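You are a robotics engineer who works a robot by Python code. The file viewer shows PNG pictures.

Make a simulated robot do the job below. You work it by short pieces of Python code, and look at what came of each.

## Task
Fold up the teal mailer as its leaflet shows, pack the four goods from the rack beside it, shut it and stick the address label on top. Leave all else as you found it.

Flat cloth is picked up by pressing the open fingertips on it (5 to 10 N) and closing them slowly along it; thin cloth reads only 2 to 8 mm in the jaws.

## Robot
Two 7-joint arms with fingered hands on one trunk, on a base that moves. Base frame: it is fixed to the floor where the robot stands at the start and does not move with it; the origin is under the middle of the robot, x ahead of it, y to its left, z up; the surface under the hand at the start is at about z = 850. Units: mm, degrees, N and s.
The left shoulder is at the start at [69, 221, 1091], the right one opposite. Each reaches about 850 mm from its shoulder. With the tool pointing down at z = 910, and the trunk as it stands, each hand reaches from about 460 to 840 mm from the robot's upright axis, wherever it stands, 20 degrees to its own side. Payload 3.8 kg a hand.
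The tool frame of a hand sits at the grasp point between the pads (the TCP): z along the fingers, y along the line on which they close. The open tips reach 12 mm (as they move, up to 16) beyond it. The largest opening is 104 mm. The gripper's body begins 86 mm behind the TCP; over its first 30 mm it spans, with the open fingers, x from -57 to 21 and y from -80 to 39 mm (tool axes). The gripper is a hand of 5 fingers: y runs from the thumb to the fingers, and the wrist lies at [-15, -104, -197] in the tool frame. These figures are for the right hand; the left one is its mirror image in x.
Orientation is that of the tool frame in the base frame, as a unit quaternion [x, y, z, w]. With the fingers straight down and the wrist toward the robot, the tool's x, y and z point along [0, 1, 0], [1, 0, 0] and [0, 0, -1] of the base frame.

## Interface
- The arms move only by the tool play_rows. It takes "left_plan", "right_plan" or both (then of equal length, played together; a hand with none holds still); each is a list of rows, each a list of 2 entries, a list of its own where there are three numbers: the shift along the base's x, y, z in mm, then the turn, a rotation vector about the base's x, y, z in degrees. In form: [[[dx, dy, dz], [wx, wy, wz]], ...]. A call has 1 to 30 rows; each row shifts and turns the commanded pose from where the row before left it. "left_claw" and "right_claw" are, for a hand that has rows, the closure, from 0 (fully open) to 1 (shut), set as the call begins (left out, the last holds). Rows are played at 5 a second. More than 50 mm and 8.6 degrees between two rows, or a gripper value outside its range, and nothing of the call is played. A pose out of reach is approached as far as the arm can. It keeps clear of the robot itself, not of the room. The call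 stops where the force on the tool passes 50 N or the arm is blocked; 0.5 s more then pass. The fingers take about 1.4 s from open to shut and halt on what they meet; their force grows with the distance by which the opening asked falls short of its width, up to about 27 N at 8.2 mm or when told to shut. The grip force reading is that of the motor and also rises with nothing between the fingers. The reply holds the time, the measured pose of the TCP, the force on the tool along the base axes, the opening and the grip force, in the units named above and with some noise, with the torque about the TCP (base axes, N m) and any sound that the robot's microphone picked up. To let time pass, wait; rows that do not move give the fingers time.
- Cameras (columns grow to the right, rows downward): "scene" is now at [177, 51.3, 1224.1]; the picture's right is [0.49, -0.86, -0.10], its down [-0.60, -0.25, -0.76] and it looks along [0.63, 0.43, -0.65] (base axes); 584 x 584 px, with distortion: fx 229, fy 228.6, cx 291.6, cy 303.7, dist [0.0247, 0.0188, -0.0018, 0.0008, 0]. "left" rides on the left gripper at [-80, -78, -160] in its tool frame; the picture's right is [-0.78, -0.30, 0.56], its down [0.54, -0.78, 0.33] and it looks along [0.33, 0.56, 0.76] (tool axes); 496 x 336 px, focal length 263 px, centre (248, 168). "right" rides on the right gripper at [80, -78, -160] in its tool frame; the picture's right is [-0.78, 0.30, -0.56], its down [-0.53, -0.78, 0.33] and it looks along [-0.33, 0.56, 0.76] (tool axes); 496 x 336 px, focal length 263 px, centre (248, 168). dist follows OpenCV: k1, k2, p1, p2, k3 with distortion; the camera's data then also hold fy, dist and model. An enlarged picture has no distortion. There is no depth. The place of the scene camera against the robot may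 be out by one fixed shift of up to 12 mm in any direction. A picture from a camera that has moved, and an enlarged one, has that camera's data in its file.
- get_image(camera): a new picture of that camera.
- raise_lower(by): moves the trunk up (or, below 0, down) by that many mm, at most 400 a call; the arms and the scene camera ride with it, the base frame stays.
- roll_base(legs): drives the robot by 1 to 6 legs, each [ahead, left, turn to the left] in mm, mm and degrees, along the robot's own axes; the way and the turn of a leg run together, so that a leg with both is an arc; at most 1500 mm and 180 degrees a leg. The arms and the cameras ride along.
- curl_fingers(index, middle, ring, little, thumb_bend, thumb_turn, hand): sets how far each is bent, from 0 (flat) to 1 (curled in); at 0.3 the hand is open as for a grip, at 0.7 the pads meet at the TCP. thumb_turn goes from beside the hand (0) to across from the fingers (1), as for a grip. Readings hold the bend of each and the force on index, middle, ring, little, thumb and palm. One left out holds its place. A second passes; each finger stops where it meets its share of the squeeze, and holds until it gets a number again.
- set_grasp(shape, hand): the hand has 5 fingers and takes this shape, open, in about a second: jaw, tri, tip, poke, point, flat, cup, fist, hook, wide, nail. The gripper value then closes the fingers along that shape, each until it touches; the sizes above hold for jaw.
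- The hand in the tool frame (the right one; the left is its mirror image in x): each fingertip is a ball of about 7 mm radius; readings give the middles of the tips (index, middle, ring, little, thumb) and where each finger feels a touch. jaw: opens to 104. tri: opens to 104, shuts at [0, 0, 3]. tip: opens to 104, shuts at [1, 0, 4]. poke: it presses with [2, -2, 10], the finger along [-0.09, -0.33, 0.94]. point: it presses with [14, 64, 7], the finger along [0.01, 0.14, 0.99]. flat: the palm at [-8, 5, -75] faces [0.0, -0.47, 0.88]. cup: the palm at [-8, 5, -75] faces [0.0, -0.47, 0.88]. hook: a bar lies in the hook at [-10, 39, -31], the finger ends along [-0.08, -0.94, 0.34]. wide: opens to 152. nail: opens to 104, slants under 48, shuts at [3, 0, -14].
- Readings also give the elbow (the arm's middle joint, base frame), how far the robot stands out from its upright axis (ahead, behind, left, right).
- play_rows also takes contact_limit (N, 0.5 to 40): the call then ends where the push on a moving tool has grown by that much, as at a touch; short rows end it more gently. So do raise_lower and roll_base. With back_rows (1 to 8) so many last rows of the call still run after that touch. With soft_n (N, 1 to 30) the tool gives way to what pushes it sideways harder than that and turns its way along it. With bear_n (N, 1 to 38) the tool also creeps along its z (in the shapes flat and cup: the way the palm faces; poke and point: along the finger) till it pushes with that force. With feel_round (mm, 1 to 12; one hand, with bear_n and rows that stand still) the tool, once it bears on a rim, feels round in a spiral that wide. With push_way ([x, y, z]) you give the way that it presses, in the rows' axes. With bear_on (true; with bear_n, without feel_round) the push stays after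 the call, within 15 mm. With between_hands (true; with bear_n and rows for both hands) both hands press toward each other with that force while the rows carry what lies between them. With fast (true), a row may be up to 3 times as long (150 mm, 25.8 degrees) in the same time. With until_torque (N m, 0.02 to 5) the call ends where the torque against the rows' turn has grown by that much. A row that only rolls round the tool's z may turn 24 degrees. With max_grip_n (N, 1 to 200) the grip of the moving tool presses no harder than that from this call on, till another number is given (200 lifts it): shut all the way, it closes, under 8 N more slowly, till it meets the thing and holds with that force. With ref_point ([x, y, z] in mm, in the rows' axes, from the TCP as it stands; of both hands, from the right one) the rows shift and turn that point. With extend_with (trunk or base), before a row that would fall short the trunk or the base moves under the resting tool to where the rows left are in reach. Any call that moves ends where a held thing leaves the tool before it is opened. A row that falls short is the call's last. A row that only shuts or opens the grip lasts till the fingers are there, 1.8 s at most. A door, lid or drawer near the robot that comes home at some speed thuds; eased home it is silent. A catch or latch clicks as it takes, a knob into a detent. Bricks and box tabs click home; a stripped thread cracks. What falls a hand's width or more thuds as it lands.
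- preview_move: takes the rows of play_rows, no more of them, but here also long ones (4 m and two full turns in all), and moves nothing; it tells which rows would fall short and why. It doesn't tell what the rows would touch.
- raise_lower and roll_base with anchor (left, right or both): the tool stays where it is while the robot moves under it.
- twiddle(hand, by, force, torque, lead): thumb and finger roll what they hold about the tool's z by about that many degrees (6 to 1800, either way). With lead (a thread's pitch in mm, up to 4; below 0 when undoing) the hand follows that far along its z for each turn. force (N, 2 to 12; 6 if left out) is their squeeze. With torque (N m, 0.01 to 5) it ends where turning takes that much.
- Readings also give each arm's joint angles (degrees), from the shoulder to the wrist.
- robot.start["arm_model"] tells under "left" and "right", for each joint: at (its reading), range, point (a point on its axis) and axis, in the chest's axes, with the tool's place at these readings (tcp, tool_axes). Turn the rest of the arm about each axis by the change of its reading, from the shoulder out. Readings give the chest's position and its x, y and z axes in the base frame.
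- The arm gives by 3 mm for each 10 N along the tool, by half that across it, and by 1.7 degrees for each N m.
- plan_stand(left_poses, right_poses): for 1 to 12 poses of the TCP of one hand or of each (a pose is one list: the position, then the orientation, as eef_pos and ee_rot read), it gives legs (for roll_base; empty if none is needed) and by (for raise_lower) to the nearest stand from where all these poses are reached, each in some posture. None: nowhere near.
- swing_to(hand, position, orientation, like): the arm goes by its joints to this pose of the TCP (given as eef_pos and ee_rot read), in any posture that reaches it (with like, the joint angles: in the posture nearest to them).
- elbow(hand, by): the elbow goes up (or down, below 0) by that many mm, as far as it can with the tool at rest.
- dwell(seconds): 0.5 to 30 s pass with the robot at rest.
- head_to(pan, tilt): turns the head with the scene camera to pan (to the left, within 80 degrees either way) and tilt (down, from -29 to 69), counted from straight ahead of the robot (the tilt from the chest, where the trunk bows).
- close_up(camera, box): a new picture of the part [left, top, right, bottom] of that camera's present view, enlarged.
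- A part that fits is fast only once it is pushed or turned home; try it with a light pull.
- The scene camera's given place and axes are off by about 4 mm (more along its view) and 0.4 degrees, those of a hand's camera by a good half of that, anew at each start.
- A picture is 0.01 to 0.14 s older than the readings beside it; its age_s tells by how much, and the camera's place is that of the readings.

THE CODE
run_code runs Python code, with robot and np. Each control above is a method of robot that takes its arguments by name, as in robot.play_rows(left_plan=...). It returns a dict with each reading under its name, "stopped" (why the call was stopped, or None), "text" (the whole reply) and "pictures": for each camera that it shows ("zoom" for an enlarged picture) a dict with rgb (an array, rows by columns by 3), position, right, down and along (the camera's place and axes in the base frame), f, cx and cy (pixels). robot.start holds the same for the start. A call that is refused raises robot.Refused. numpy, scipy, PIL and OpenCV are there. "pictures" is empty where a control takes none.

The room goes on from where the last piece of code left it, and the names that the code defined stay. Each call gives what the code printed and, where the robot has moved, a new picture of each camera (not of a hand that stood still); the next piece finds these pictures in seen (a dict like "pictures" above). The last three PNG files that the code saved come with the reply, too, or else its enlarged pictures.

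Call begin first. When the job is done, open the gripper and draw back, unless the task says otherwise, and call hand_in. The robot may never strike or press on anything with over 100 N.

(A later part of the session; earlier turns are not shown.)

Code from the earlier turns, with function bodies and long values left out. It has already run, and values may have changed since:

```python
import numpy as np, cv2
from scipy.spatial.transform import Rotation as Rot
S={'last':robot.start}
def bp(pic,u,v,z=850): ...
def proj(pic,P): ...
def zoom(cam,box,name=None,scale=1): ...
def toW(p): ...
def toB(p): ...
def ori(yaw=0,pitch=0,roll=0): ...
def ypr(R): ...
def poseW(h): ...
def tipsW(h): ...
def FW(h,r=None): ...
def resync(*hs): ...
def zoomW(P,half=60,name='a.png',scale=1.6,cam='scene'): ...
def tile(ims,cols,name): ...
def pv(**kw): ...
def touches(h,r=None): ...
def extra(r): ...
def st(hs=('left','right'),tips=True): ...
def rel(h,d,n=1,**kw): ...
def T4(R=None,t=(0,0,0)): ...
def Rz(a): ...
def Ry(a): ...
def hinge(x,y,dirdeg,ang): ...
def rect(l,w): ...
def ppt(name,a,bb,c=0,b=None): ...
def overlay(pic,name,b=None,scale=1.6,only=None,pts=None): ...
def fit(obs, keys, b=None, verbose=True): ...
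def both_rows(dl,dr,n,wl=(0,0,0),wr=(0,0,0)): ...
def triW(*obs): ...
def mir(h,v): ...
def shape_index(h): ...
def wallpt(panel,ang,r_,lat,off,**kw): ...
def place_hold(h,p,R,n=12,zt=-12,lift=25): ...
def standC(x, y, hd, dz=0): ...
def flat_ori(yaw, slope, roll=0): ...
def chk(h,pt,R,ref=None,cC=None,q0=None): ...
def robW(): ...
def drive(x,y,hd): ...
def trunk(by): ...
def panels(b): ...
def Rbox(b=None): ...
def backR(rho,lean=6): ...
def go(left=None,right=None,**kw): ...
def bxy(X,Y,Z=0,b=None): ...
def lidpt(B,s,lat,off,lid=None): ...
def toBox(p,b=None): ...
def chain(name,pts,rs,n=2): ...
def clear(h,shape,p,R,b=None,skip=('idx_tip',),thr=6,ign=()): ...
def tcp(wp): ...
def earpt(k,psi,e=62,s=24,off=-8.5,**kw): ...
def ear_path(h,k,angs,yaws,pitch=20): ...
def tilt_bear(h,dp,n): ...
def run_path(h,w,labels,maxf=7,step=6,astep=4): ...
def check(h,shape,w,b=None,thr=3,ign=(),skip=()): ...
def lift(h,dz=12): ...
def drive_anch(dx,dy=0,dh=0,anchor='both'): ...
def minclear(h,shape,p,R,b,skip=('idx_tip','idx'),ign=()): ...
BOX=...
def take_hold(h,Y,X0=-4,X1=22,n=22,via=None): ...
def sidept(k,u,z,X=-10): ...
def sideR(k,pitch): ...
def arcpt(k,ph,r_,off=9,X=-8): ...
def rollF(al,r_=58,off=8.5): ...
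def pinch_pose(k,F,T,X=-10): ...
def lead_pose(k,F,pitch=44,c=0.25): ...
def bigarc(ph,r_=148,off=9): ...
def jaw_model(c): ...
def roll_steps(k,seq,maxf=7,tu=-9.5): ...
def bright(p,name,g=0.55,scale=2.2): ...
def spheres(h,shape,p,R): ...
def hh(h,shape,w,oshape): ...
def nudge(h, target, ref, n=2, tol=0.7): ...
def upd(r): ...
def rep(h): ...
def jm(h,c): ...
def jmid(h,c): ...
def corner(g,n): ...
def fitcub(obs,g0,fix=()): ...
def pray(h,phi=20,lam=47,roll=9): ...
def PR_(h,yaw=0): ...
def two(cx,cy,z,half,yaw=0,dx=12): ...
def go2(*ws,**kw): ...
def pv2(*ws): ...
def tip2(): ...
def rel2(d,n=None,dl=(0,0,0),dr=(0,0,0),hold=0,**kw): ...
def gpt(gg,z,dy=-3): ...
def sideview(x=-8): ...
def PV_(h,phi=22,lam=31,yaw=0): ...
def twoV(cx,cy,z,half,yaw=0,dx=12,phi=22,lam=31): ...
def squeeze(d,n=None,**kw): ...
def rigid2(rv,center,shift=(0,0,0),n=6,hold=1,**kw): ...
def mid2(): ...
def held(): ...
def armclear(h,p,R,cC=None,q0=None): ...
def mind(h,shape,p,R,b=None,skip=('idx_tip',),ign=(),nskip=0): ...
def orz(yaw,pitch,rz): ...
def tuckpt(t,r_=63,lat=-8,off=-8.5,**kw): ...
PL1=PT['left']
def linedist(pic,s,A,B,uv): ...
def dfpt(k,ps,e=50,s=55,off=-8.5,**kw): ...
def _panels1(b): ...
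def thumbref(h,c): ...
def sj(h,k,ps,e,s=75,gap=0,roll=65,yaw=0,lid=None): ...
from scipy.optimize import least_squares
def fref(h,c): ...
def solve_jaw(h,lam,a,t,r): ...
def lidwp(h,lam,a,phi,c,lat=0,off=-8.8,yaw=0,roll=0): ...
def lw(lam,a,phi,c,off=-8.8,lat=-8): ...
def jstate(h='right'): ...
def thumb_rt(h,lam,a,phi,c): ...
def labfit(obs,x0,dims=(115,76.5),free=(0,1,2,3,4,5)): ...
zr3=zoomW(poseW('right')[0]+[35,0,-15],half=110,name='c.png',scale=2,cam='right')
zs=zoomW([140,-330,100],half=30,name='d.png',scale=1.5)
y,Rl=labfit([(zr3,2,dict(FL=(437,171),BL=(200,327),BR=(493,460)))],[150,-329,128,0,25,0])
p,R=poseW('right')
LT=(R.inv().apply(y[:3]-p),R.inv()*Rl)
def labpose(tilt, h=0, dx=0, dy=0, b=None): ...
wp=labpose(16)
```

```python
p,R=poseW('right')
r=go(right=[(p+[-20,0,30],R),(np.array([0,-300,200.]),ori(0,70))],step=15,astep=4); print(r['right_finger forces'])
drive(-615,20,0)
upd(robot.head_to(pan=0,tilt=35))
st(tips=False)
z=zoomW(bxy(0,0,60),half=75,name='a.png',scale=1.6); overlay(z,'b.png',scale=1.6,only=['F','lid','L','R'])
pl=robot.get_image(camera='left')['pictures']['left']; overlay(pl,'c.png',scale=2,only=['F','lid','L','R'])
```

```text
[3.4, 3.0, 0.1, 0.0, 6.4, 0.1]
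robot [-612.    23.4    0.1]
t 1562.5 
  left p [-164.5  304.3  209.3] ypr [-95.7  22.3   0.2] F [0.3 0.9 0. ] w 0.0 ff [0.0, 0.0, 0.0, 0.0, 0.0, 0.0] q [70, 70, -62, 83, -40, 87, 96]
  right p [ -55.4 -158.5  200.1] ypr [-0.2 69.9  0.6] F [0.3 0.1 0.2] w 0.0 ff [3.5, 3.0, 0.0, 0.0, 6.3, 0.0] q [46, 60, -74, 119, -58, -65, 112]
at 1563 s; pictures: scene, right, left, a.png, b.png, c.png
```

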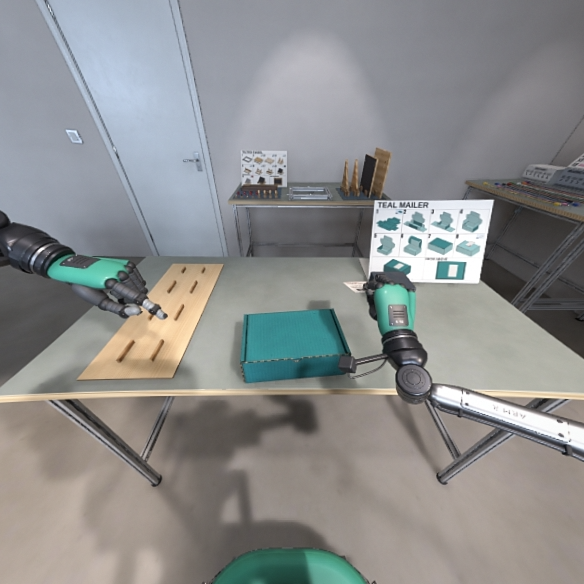

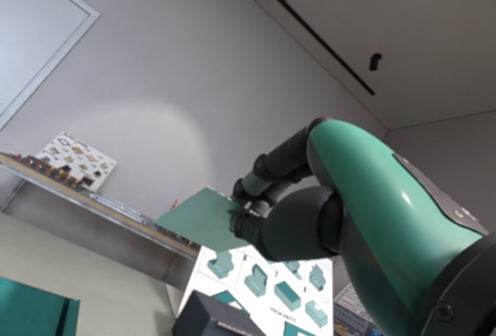

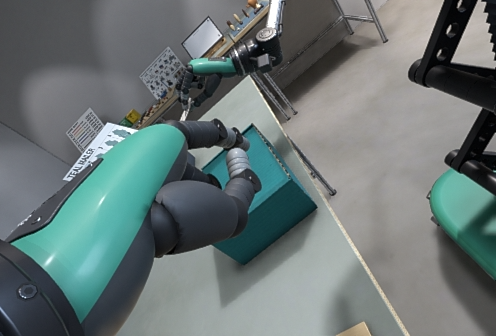

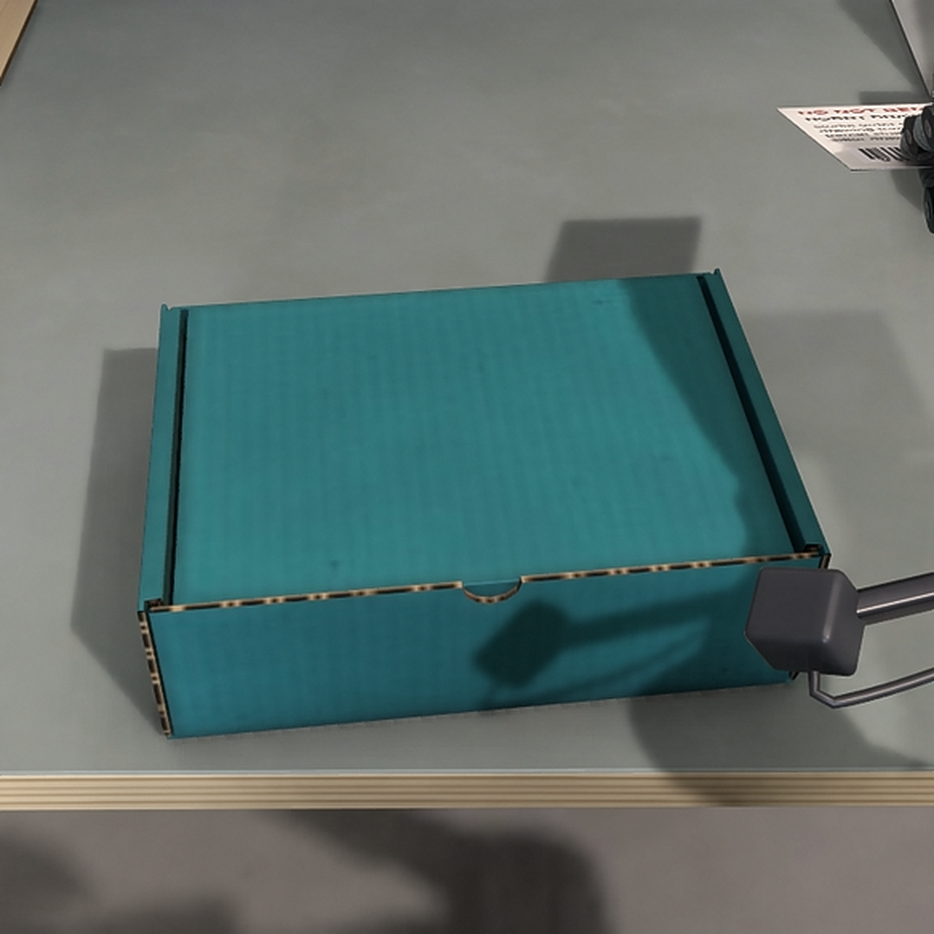

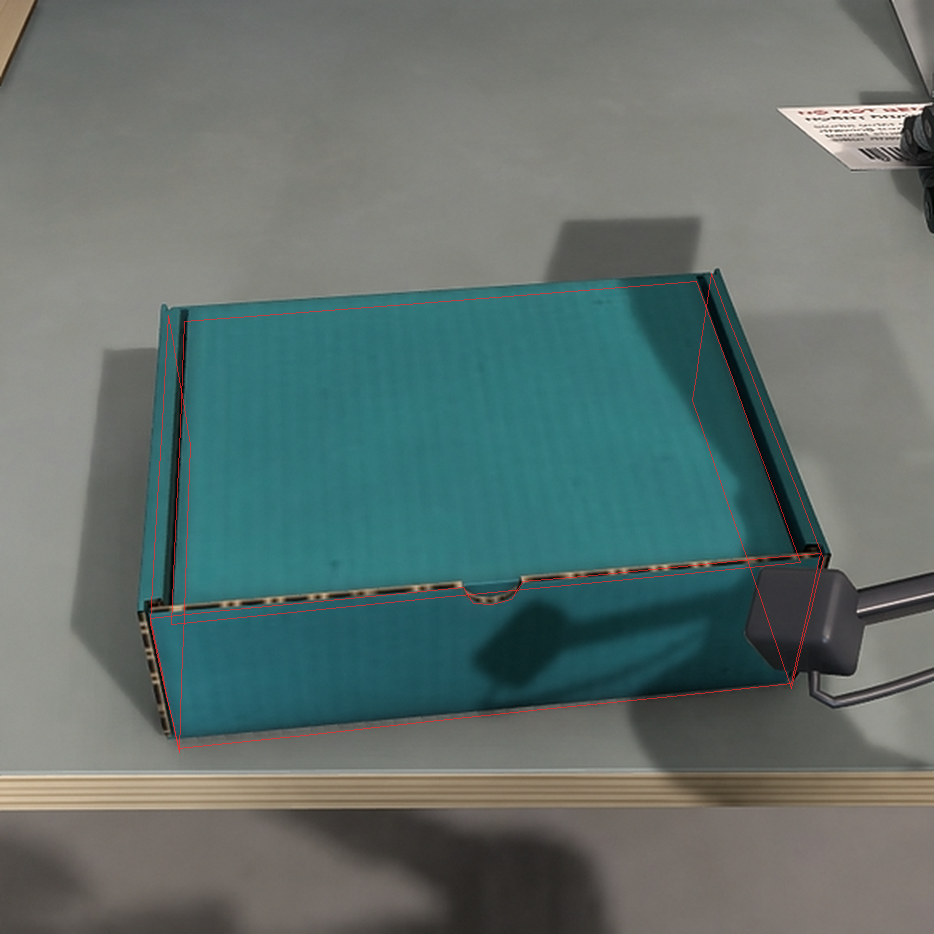

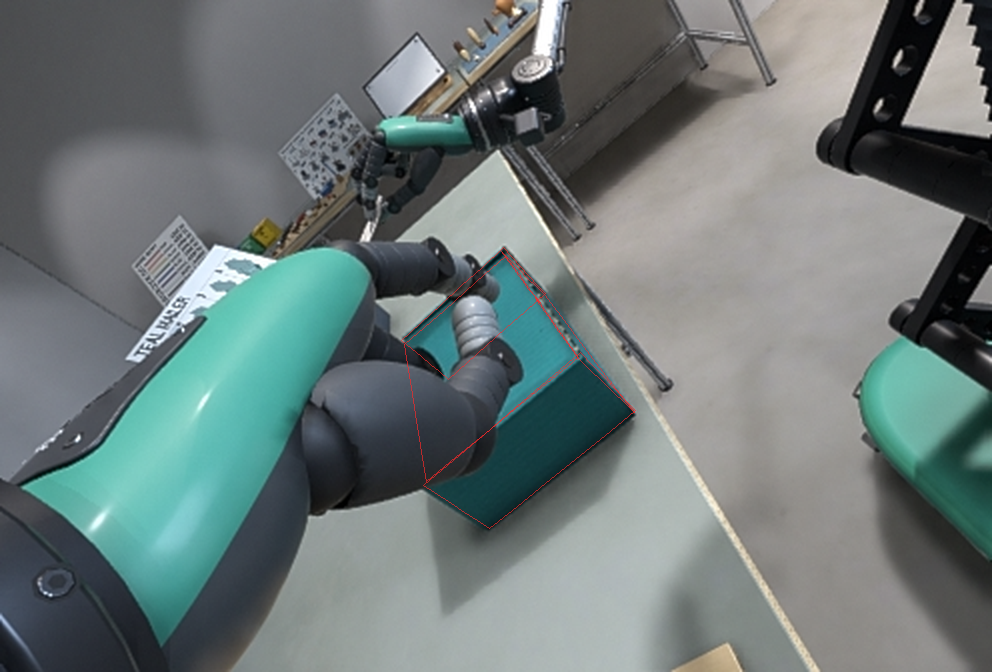

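```python
obs=[(z,1.6,[('F',0,-124,0,174,738),('F',80.5,-124,0,149,610),('F',80.5,124,0,820,555),('F',69,0,0,492,599),('lid',0,117,-1.5,188,308),('lid',0,-117,-1.5,697,274)])]
bs=fit(obs,['x','y','th'])
BOX.update(x=(bs['x']-3+BOX['x'])/2,y=(bs['y']+BOX['y'])/2,th=bs['th']); print(BOX['x'],BOX['y'],BOX['th'])
w=[labpose(17,70,dy=-30),labpose(17,20)]
if pv(right=w): r=go(right=w,step=15,astep=4,hold=1)
print(r['right_finger forces'],[toBox(t).round().tolist() for t in tipsW('right')]); st('right',tips=False)
def labcorners():
    p,R=poseW('right'); c=p+R.apply(LT[0]); Rl=R*LT[1]
    return [c+Rl.apply(v) for v in [(-57.5,38.2,0),(-57.5,-38.2,0),(57.5,-38.2,0),(57.5,38.2,0)]]
LC=labcorners(); print([toBox(c).round(1).tolist() for c in LC])
z=zoomW(bxy(0,0,80),half=65,name=None); overlay(z,'b.png',scale=1.6,only=['F','lid'],pts=LC)
pr=robot.get_image(camera='right')['pictures']['right']; overlay(pr,'c.png',scale=2,only=['F','lid'],pts=LC)
```

```text
{'x': -73.2, 'y': 18.7, 'th': 5.9} res px [ 2.  2.  0. -1. -2. -2. -2.  2. -0.  1.  3.  0.]
-76.52228695251499 18.69185418306069 5.851361768889115
PV 6 rows: every row is in reach
[3.3, 3.2, 0.1, 0.0, 6.5, 0.0] [[-36.0, -12.0, 134.0], [-37.0, -30.0, 134.0], [-106.0, -45.0, 144.0], [-111.0, -58.0, 142.0], [-40.0, -21.0, 125.0]]
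t 1566.4 
  right p [-115.7   -6.5  130.6] ypr [-4.2 73.9  9.6] F [-0.1 -0.8 -0.3] w 0.0 ff [3.3, 3.2, 0.1, 0.0, 6.5, 0.0] q [39, 35, -84, 108, -75, -77, 109]
[[-53.6, 17.9, 135.6], [-53.4, -58.5, 136.0], [56.4, -58.5, 102.0], [56.3, 17.9, 101.6]]
at 1566 s; pictures: scene, right, b.png, c.png
```

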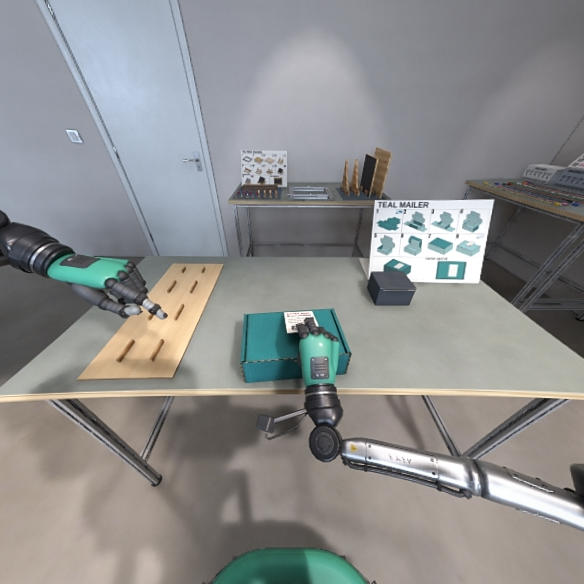

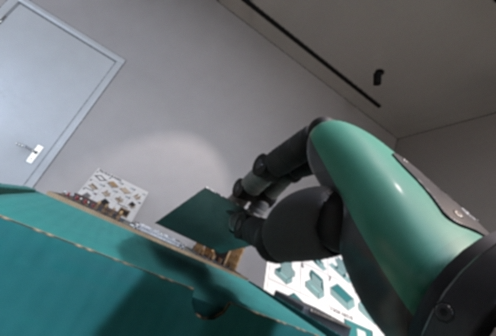

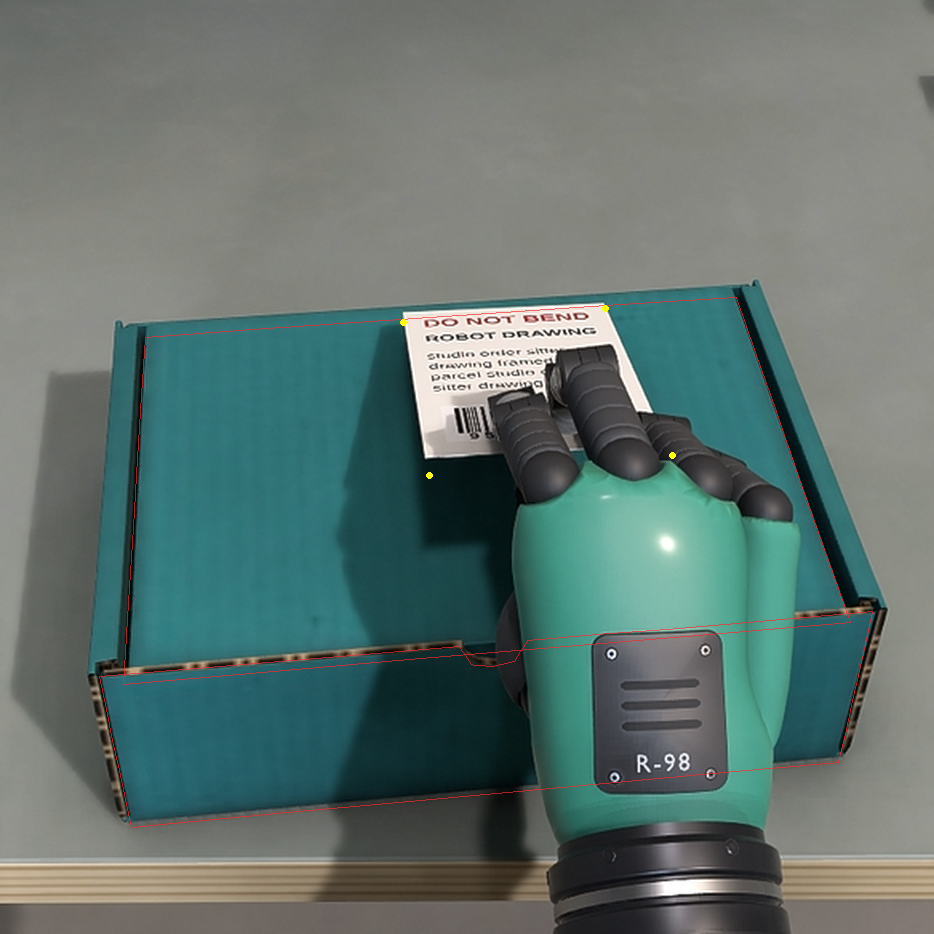

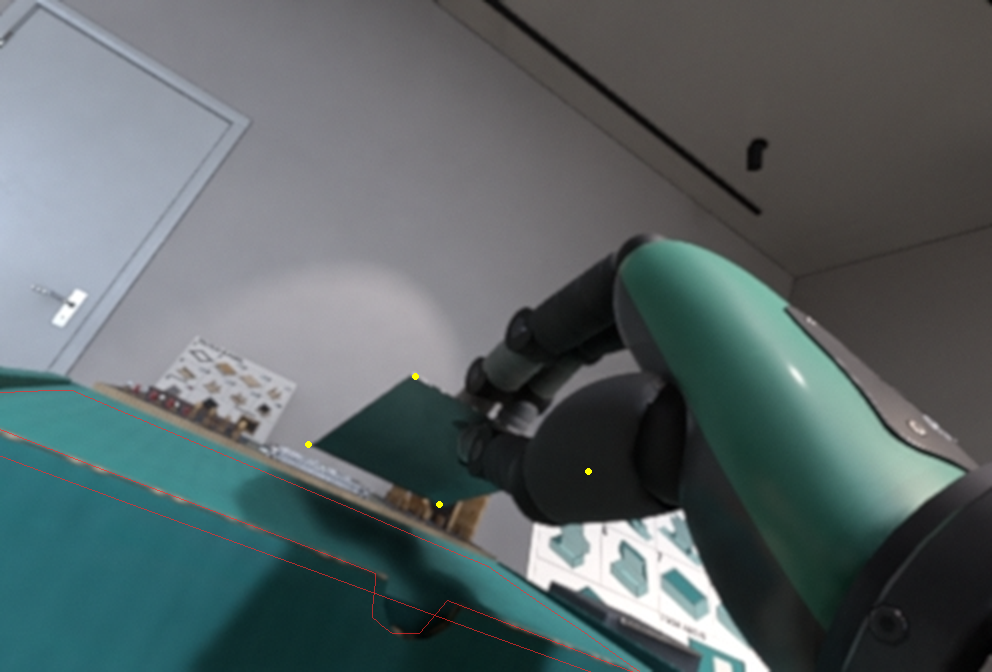

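```python
r=go(right=labpose(17,6),step=5,hold=1)
z=zoomW(bxy(10,0,80),half=58,name='a.png',scale=1.7)
pr=zoom('right',[110,160,310,296],'c.png',2)
LC=labcorners(); print([toBox(c).round(1).tolist() for c in LC],[toBox(t).round().tolist() for t in tipsW('right')])
print([ (proj(z,toB(c))[0]*1.7).round().tolist() for c in LC],[ (proj(pr,toB(c))[0]*2).round().tolist() for c in LC])
```

```text
[[-52.6, 18.8, 122.9], [-52.7, -57.6, 123.4], [57.1, -57.9, 89.4], [57.3, 18.5, 88.9]] [[-36.0, -11.0, 121.0], [-37.0, -29.0, 121.0], [-105.0, -44.0, 131.0], [-110.0, -57.0, 130.0], [-39.0, -20.0, 113.0]]
[[447.0, 562.0], [732.0, 539.0], [656.0, 361.0], [419.0, 378.0]] [[483.0, 145.0], [910.0, 378.0], [544.0, 461.0], [220.0, 315.0]]
at 1567 s; pictures: scene, right, a.png, c.png
```

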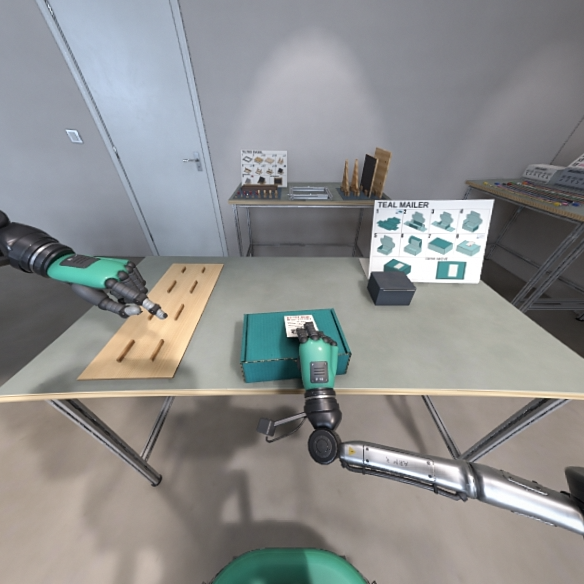

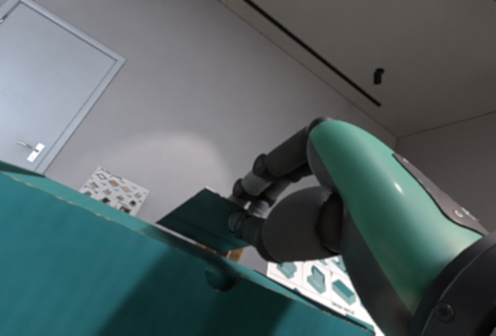

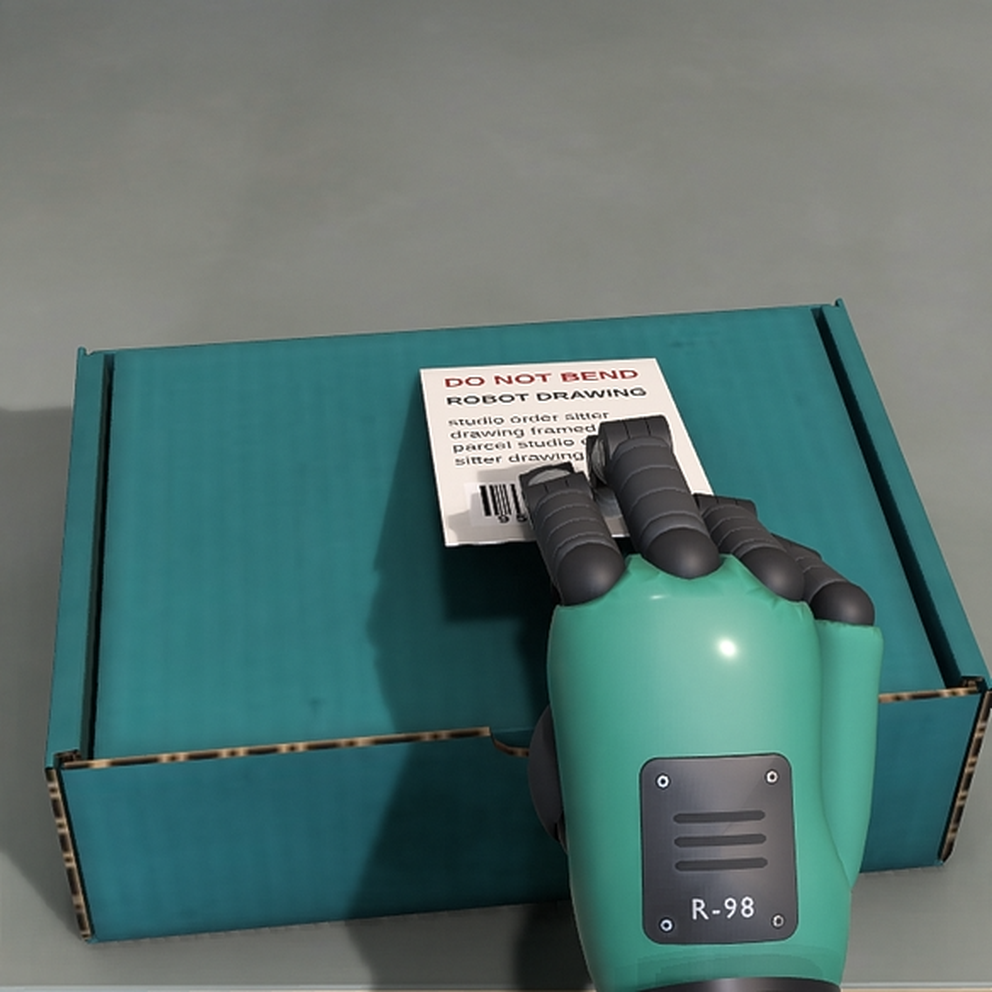

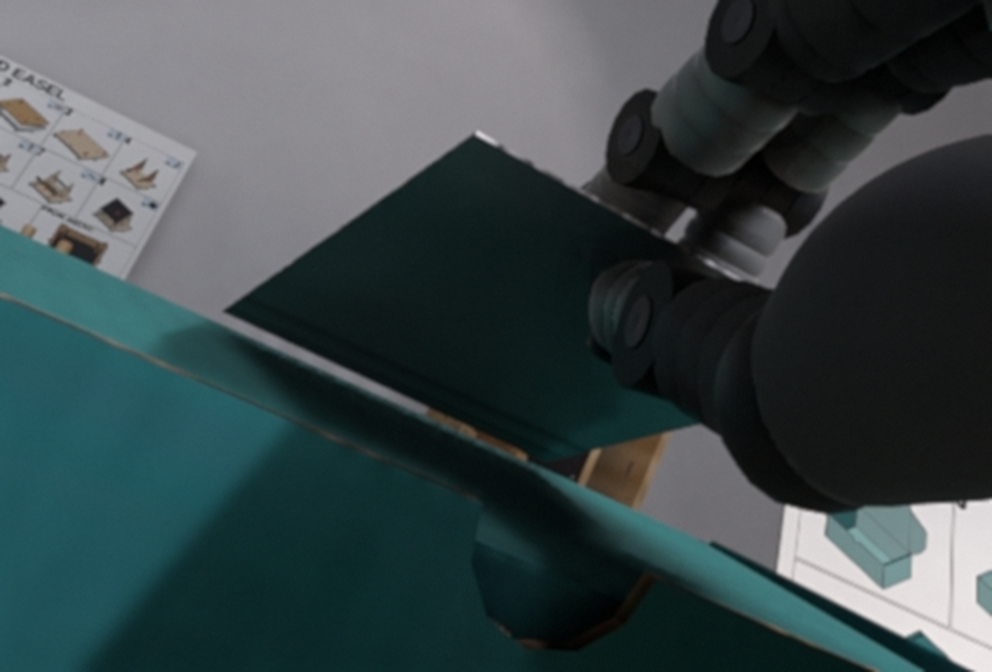

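```python
Cn=dict(FL=(-57.5,38.2,0),FR=(-57.5,-38.2,0),BR=(57.5,-38.2,0),BL=(57.5,38.2,0))
def lined(pic,s,P1,P2,uv):
    a=proj(pic,toB(P1))[0]*s; b_=proj(pic,toB(P2))[0]*s; d=(b_-a)/np.linalg.norm(b_-a); e=np.array(uv)-a; return d[0]*e[1]-d[1]*e[0]
p,R=poseW('right'); c0=p+R.apply(LT[0]); e0=(R*LT[1]).as_euler('ZYX',degrees=True)
def f(x):
    bb={**BOX,'x':x[0],'y':x[1],'th':x[2],'z':x[12]}; Rl=Rot.from_euler('ZYX',x[6:9],degrees=True); off=x[9:12]; out=[]
    PS=lambda P:proj(z,toB(P+off))[0]*1.7; PR=lambda P:proj(pr,toB(P))[0]*2
    for k,uv in dict(BL=(420,369),BR=(656,358),FL=(444,545)).items(): out+=list(PS(x[3:6]+Rl.apply(Cn[k]))-uv)
    for k,uv in dict(FL=(475,131),BL=(224,311),BR=(540,463)).items(): out+=list((PR(x[3:6]+Rl.apply(Cn[k]))-uv)*0.6)
    for n,a,b2,c,u,v in [('lid',0,115,-1.5,114,351),('lid',0,-115,-1.5,812,306),('F',80.5,-125,0,61,767),('F',80.5,125,0,978,690),('F',0,-125,0,93,940),('F',0,125,0,938,866)]: out+=list((PS(ppt(n,a,b2,c,bb))-[u,v])*0.6)
    for n,a,b2,c,u,v in [('F',80.5,-11,0,483,502),('F',80.5,11,0,655,578)]: out+=list((PR(ppt(n,a,b2,c,bb))-[u,v])*0.3)
    out.append(0.4*lined(pr,2,ppt('F',80.5,-60,0,bb),ppt('F',80.5,0,0,bb),(0,295)))
    for uv in [(0,227),(400,402),(700,547)]: out.append(0.6*lined(pr,2,ppt('lid',0,100,-1.5,bb),ppt('lid',0,-100,-1.5,bb),uv))
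    out+=list((off-[3.5,0,0])*0.8); out.append(x[12]*1.0); out+=list((x[3:6]-c0)*0.5)
    return np.array(out)
s=least_squares(f,[BOX['x'],BOX['y'],BOX['th'],*c0,*e0,3,0,0,0.01]); x=s.x; print(x.round(1)); print(s.fun.round(0)); print(c0,e0)
bb={**BOX,'x':x[0],'y':x[1],'th':x[2]}; Rl=Rot.from_euler('ZYX',x[6:9],degrees=True)
print({k:(toBox(x[3:6]+Rl.apply(v),bb)-[0,0,x[12]]).round(1).tolist() for k,v in Cn.items()})
```

```text
[-78.9  18.3   5.9 -71.5  -0.1 106.4   5.   17.6   0.8   5.6   0.2  -2.8   2.9]
[-0. -1. -1. -1. -2.  0.  1.  1. -1.  1.  2.  1.  3.  1. -1.  0. -2. -1.  2. -2.  1.  3.  2.  0. -2. -1. -2. -1.  1.  0. -4.  1.  2.  0. -2.  3.  0.  0.  0.]
[-72.3  -0.5 106.2] [ 5.7 17.2 -0.4]
{'FL': [-48.5, 20.0, 121.4], 'FR': [-50.1, -56.4, 120.4], 'BR': [59.5, -58.2, 85.6], 'BL': [61.1, 18.2, 86.7]}
at 1567 s; pictures: none, as the robot has not moved
```

```python
p,R=poseW('right'); ref=LT[0]+LT[1].apply([57.5,0,0]); far=p+R.apply(ref)
Rn=Rbox()*Rot.from_euler('ZYX',[0.9,-1.5,-0.7],degrees=True)*Rbox().inv()*R
far1=far+Rbox().apply([-2.2,0.2,0])
go(right=(far1,Rn,ref),step=2,hold=1)
r=go(right=(far1+[0,0,-4.2],Rn,ref),step=1.2,hold=1); rep('right')
print([toBox(c).round(1).tolist() for c in labcorners()])
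RLp=Rbox()*ori(-78,22)
wl=[(bxy(30,130,175),RLp,PL1),(bxy(48,-19.7,125),RLp,PL1)]
check('left','point',wl,thr=10)
if pv(left=wl+[(bxy(48,-19.7,92),RLp,PL1)]): go(left=wl,step=20)
print(toBox(tipsW('left')[0]))
z=zoomW(bxy(10,0,80),half=58,name='a.png',scale=1.7)
pr=zoom('right',[110,160,310,296],'c.png',2)
```

```text
[ 1.4 -0.4  0.3] w 0.0 [3.3, 3.0, 0.1, 0.0, 6.4, 0.0] {'idx': [-40.0, -12.0, 110.0], 'mid': [-41.0, -30.0, 110.0], 'thumb': [-41.0, -21.0, 110.0]} | [-0.1 -0.4  0.1]
[[-56.1, 18.2, 115.7], [-55.7, -58.2, 117.0], [54.9, -58.1, 85.5], [54.5, 18.3, 84.2]]
CHK 28 {}
PV 10 rows: every row is in reach
[ 48.6 -21.8 124.9]
at 1573 s; pictures: scene, right, left, a.png, c.png
```

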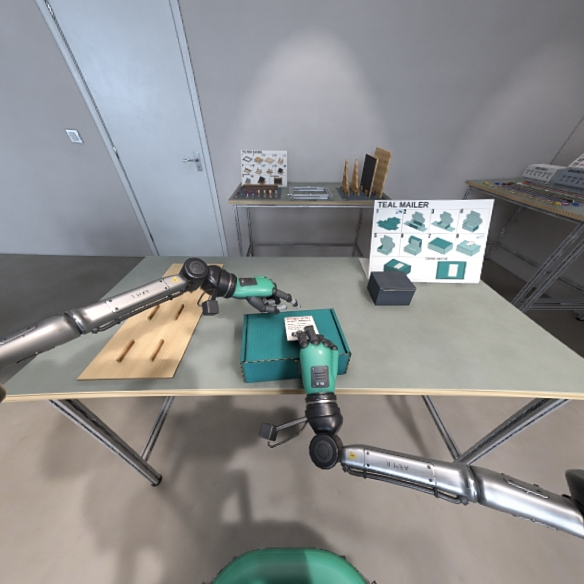

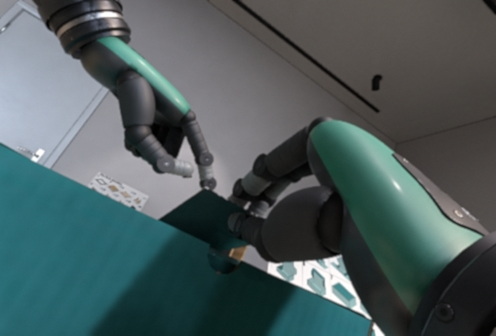

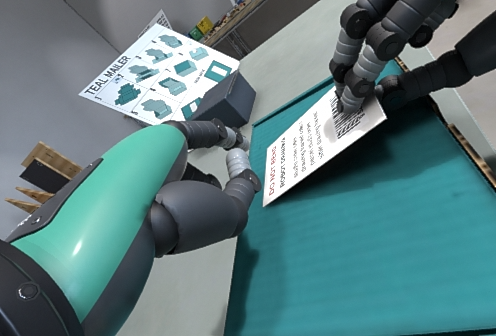

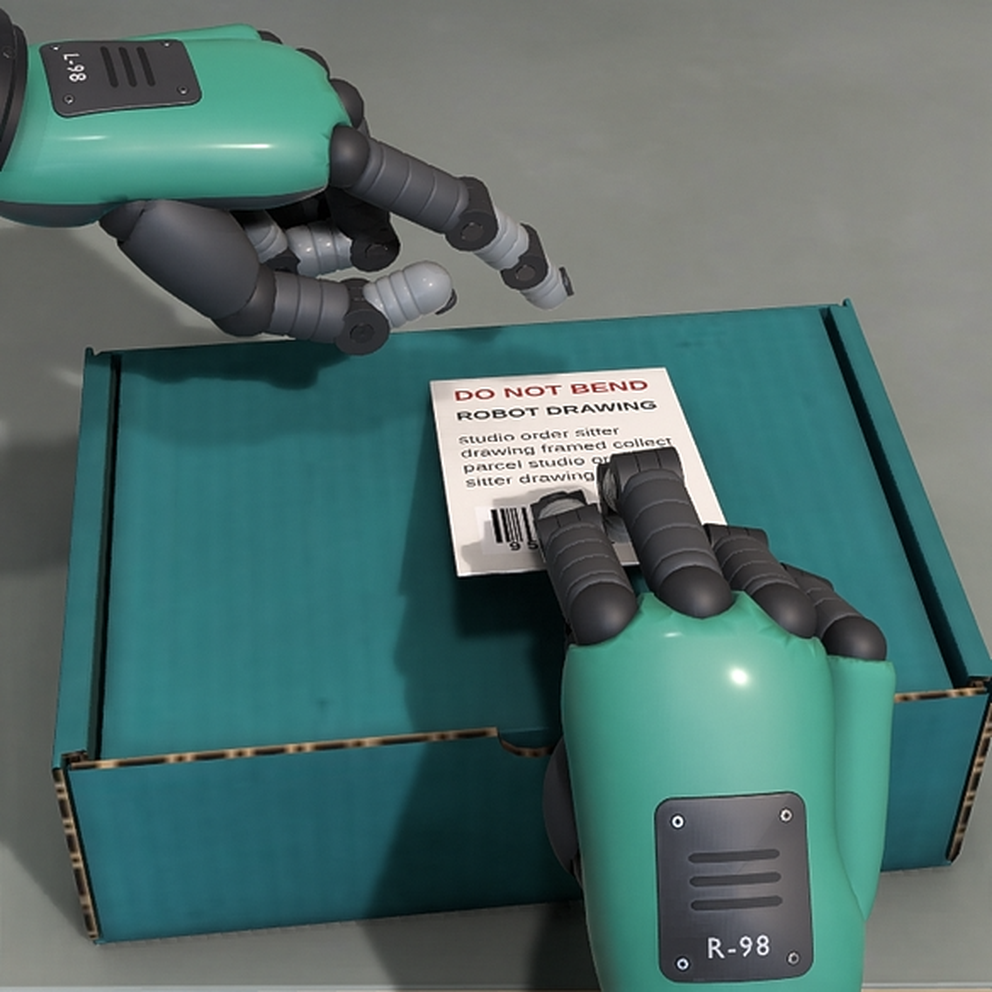

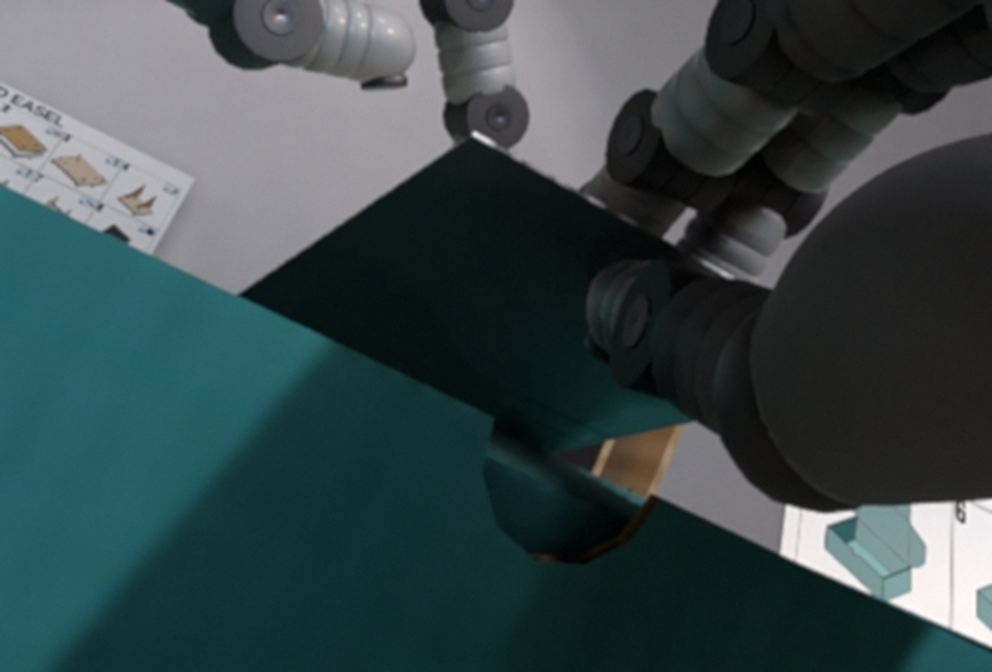

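```python
Hm=cv2.getPerspectiveTransform(np.float32([[120,351],[818,306],[985,690],[68,768]]),np.float32([[82,115.5],[82,-115.5],[-81,-125],[-81,125]]))
print(cv2.perspectiveTransform(np.float32([[[429,381],[665,368]]]),Hm)[0].round(1))
pl=robot.get_image(camera='left')['pictures']['left']
print('left cam far edge',toBox(toW(bp(pl,264,207,850+84))),toBox(toW(bp(pl,267,149,850+84))))
go(left=(bxy(47,-19.7,100),RLp,PL1),step=6)
for zt in [96,94.5,93,92,91,90,89,88]:
    r=go(left=(bxy(47,-19.7,zt),RLp,PL1),step=2,hold=1); f_=r['left_finger forces'][0]
    print(zt,toBox(tipsW('left')[0]).round(1),f_,FW('left'),r['right_finger forces'])
    if f_>2.5: break
rep('left')
z=zoomW(bxy(10,0,80),half=58,name='a.png',scale=1.7)
```

```text
[[ 58.2  17.3]
 [ 56.9 -59.1]]
left cam far edge [55.3 18.5 84. ] [ 56.7 -58.5  84. ]
96 [ 47.9 -18.1  96.1] 0.0 [ 0.5 -0.8 -0.5] [3.1, 3.1, 0.0, 0.1, 6.3, 0.0]
94.5 [ 48.1 -19.5  95. ] 0.0 [-0.5  0.9  0.5] [3.3, 2.6, 0.1, 0.0, 6.0, 0.0]
93 [ 46.8 -19.2  92.4] 0.2 [ 0.1 -0.6 -0.5] [3.7, 2.4, 0.0, 0.0, 5.9, 0.1]
92 [ 47.1 -19.2  92.7] 0.3 [ 0.7  0.4 -0.6] [3.6, 2.2, 0.1, 0.1, 5.9, 0.0]
91 [ 47.2 -19.2  92.6] 0.3 [-0.4  0.2  0. ] [3.7, 2.2, 0.0, 0.0, 6.0, 0.1]
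90 [ 47.4 -18.6  90.8] 1.1 [-0.5 -0.2  0.8] [3.7, 2.2, 0.0, 0.0, 5.9, 0.0]
89 [ 46.6 -21.   90. ] 2.6 [0.7 0.5 2.3] [3.6, 2.2, 0.0, 0.1, 6.0, 0.1]
[0.7 0.5 2.3] w 0.0 [2.6, 0.0, 0.0, 0.1, 0.0, 0.0] {'idx': [46.0, -20.0, 86.0]} | [0.5 0.4 0. ]
at 1579 s; pictures: scene, left, a.png
```

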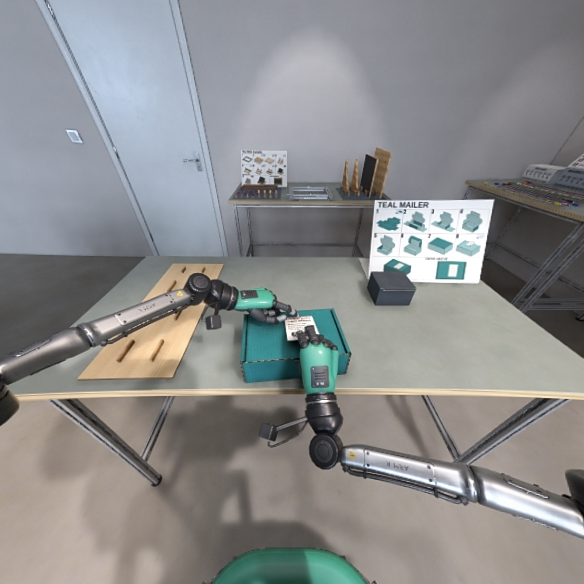

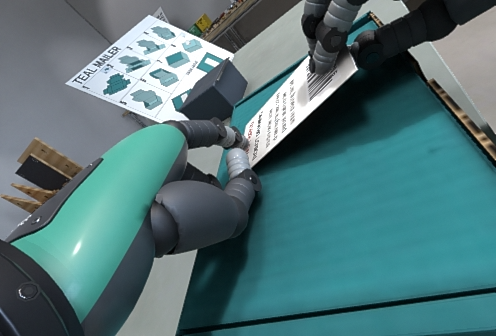

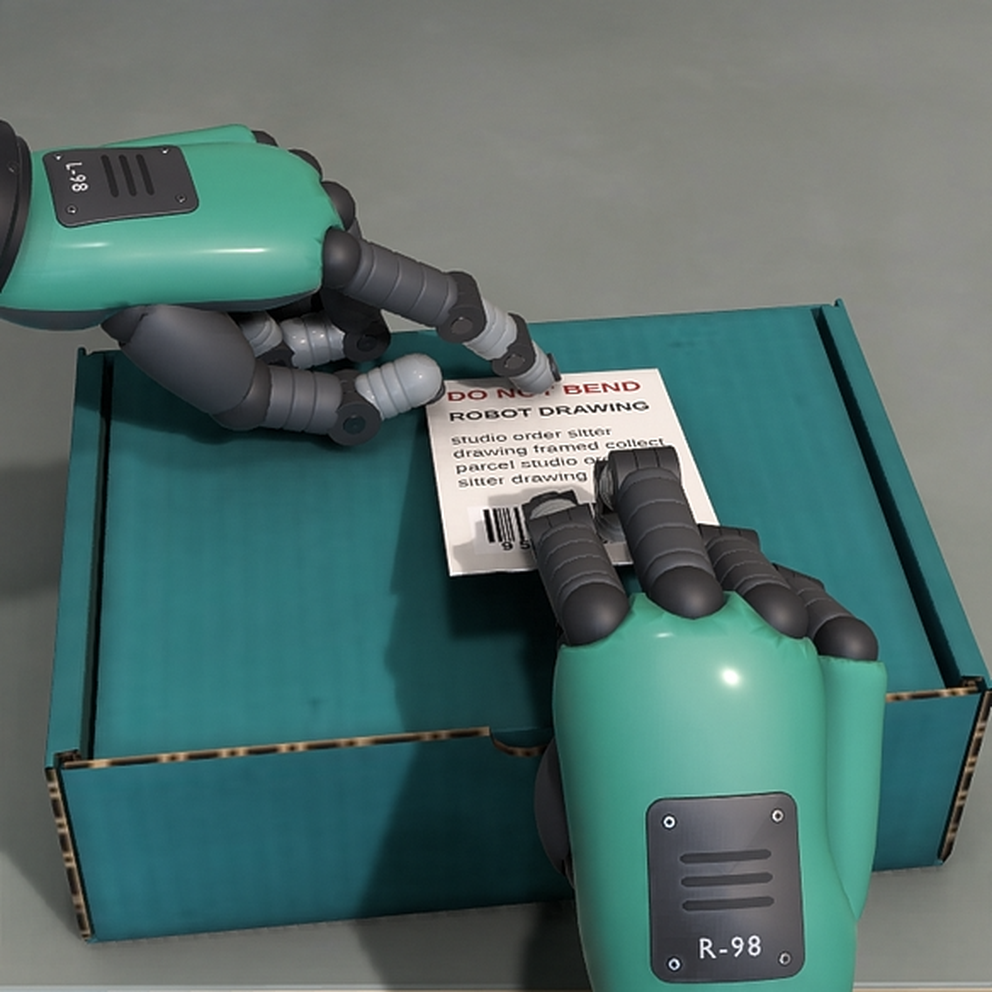

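```python
r=go(left=(bxy(47,-19.7,88),RLp,PL1),step=2,hold=1); rep('left')
print(S['last'].get('right_finger bends') or [k for k in S['last'] if k.startswith('right')])
r=upd(robot.curl_fingers(index=0.52,middle=0.52,hand='right')); resync('right'); rep('right')
print([toBox(t).round().tolist() for t in tipsW('right')])
for i in range(3):
    r=rel('right',Rbox().apply([-4,0,-0.7]),n=3); rep('right'); print('   L',r['left_finger forces'][0])
zoom('left',[200,0,496,200],'c.png',2)
z=zoomW(bxy(10,0,80),half=58,name='a.png',scale=1.7)
```

```text
[ 0.3 -0.7  3.6] w 0.0 [3.5, 0.0, 0.0, 0.0, 0.0, 0.0] {'idx': [45.0, -20.0, 86.0]} | [-0.2  0.2 -0.2]
['right_eef_pos', 'right_ee_rot', 'right_wrist_force', 'right_moment', 'right_grip_width', 'right_gripper_force', 'right_shape', 'right_bend', 'right_finger forces', 'right_fingertips', 'right_touch', 'right_joint angles', 'right_elbow']
[-0.2 -0.2 -0.5] w 5.3 [0.0, 0.0, 0.0, 0.0, 0.5, 0.0] {'thumb': [-40.0, -21.0, 112.0]} | [ 1.3 -0.3  4.2]
[[-37.0, -12.0, 124.0], [-37.0, -30.0, 125.0], [-108.0, -45.0, 123.0], [-113.0, -57.0, 122.0], [-43.0, -20.0, 106.0]]
[ 0.7  0.2 -1.2] w 16.3 [0.0, 0.0, 0.0, 0.0, 0.3, 0.0] {'thumb': [-44.0, -22.0, 110.0]} | [0.2 0.9 3.3]
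   L 3.8
[-0.4  0.2 -0.3] w 20.1 [0.0, 0.1, 0.1, 0.0, 0.3, 0.1] {'thumb': [-47.0, -21.0, 110.0]} | [0.3 0.2 3.8]
   L 3.8
[-0.4  0.2  0.7] w 20.1 [0.0, 0.1, 0.0, 0.1, 0.3, 0.1] {} | [-0.1 -0.4  3.4]
   L 3.6
at 1584 s; pictures: scene, right, left, c.png, a.png
```

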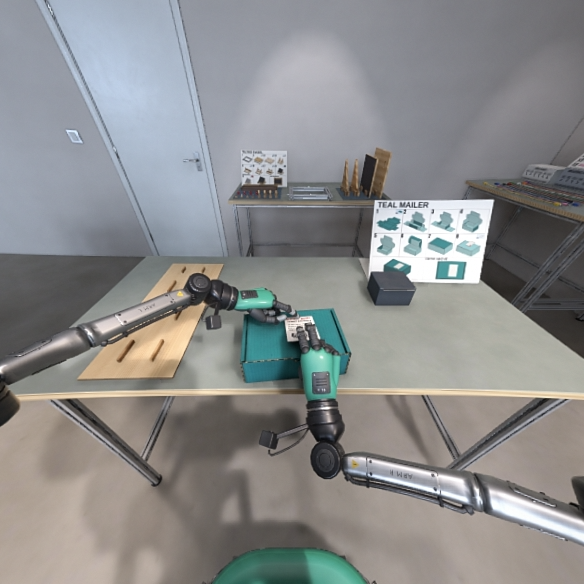

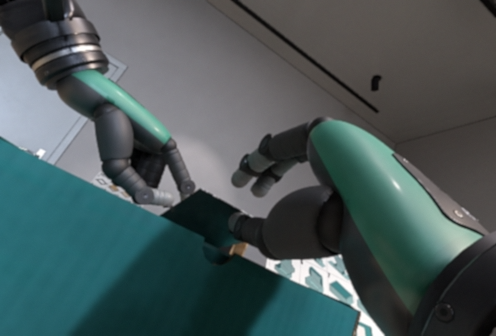

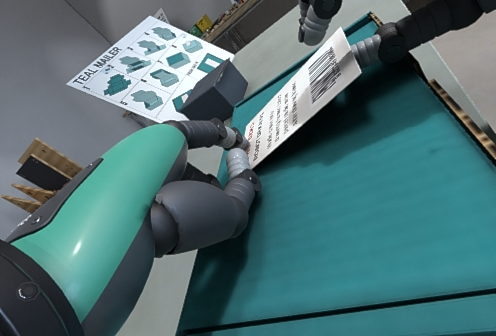

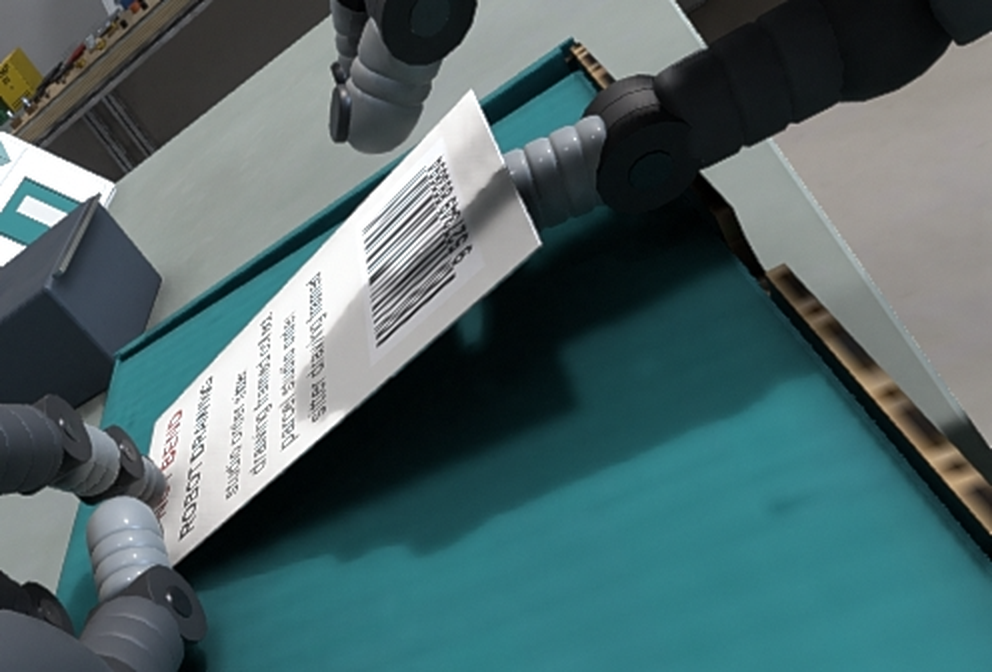

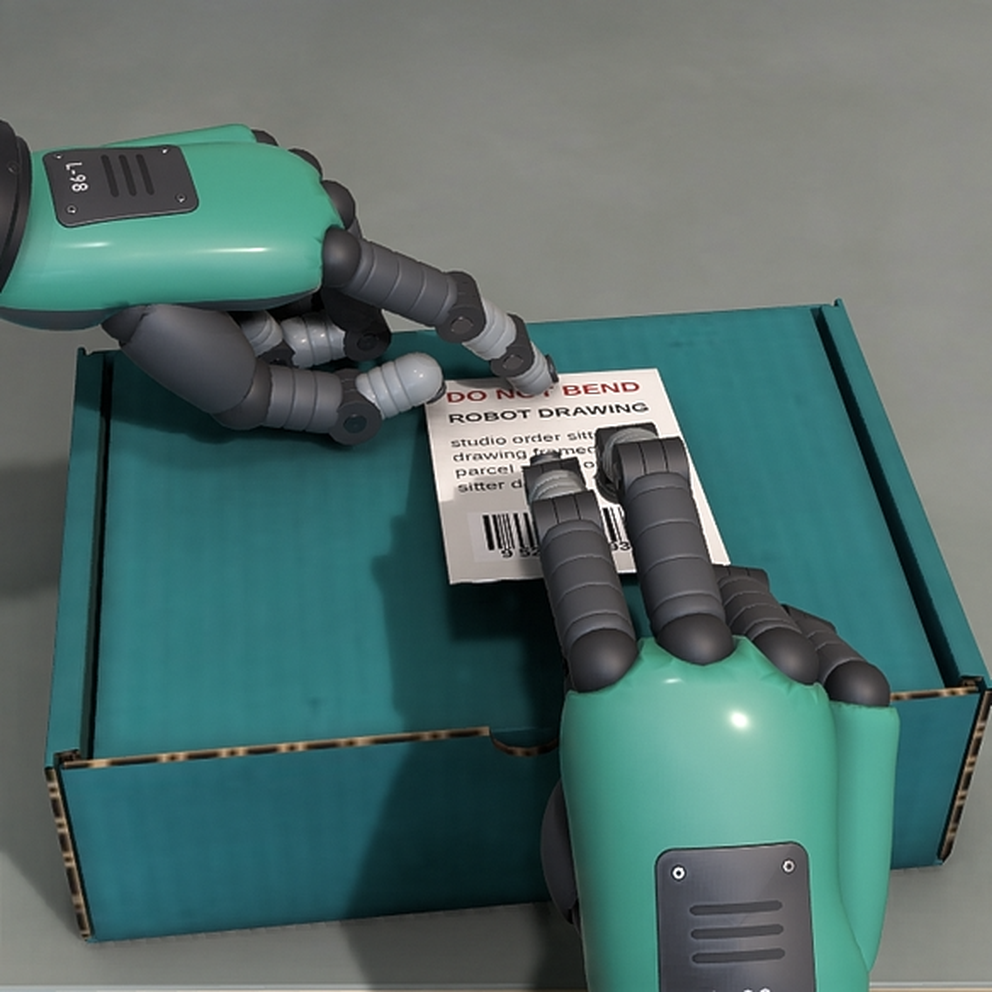

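```python
r=rel('right',Rbox().apply([-5,0,-4]),n=4); rep('right'); print('   L',r['left_finger forces'][0])
r=rel('right',Rbox().apply([-12,0,0]),n=8); rep('right'); print('   L',r['left_finger forces'][0])
r=rel('right',Rbox().apply([-25,0,10]),n=3); rep('right'); print('   L',r['left_finger forces'][0])
zoom('left',[200,0,496,200],'c.png',2)
z=zoomW(bxy(10,0,80),half=58,name='a.png',scale=1.7)
```

```text
[-0.4  0.3 -0.8] w 19.8 [0.0, 0.0, 0.0, 0.0, 0.2, 0.1] {} | [ 1.3 -0.6  3.3]
   L 3.2
  SOUND: heard: thud
   > heard: thud
[-0.1 -0.1 -0.5] w 21.2 [0.0, 0.0, 0.0, 0.0, 0.1, 0.1] {} | [ 0.6 -0.2  2.5]
   L 1.8
[ 1.3 -1.1  0. ] w 20.8 [0.0, 0.1, 0.0, 0.0, 0.1, 0.1] {} | [-0.4  0.1  1.7]
   L 1.4
at 1589 s; pictures: scene, right, left, c.png, a.png
```

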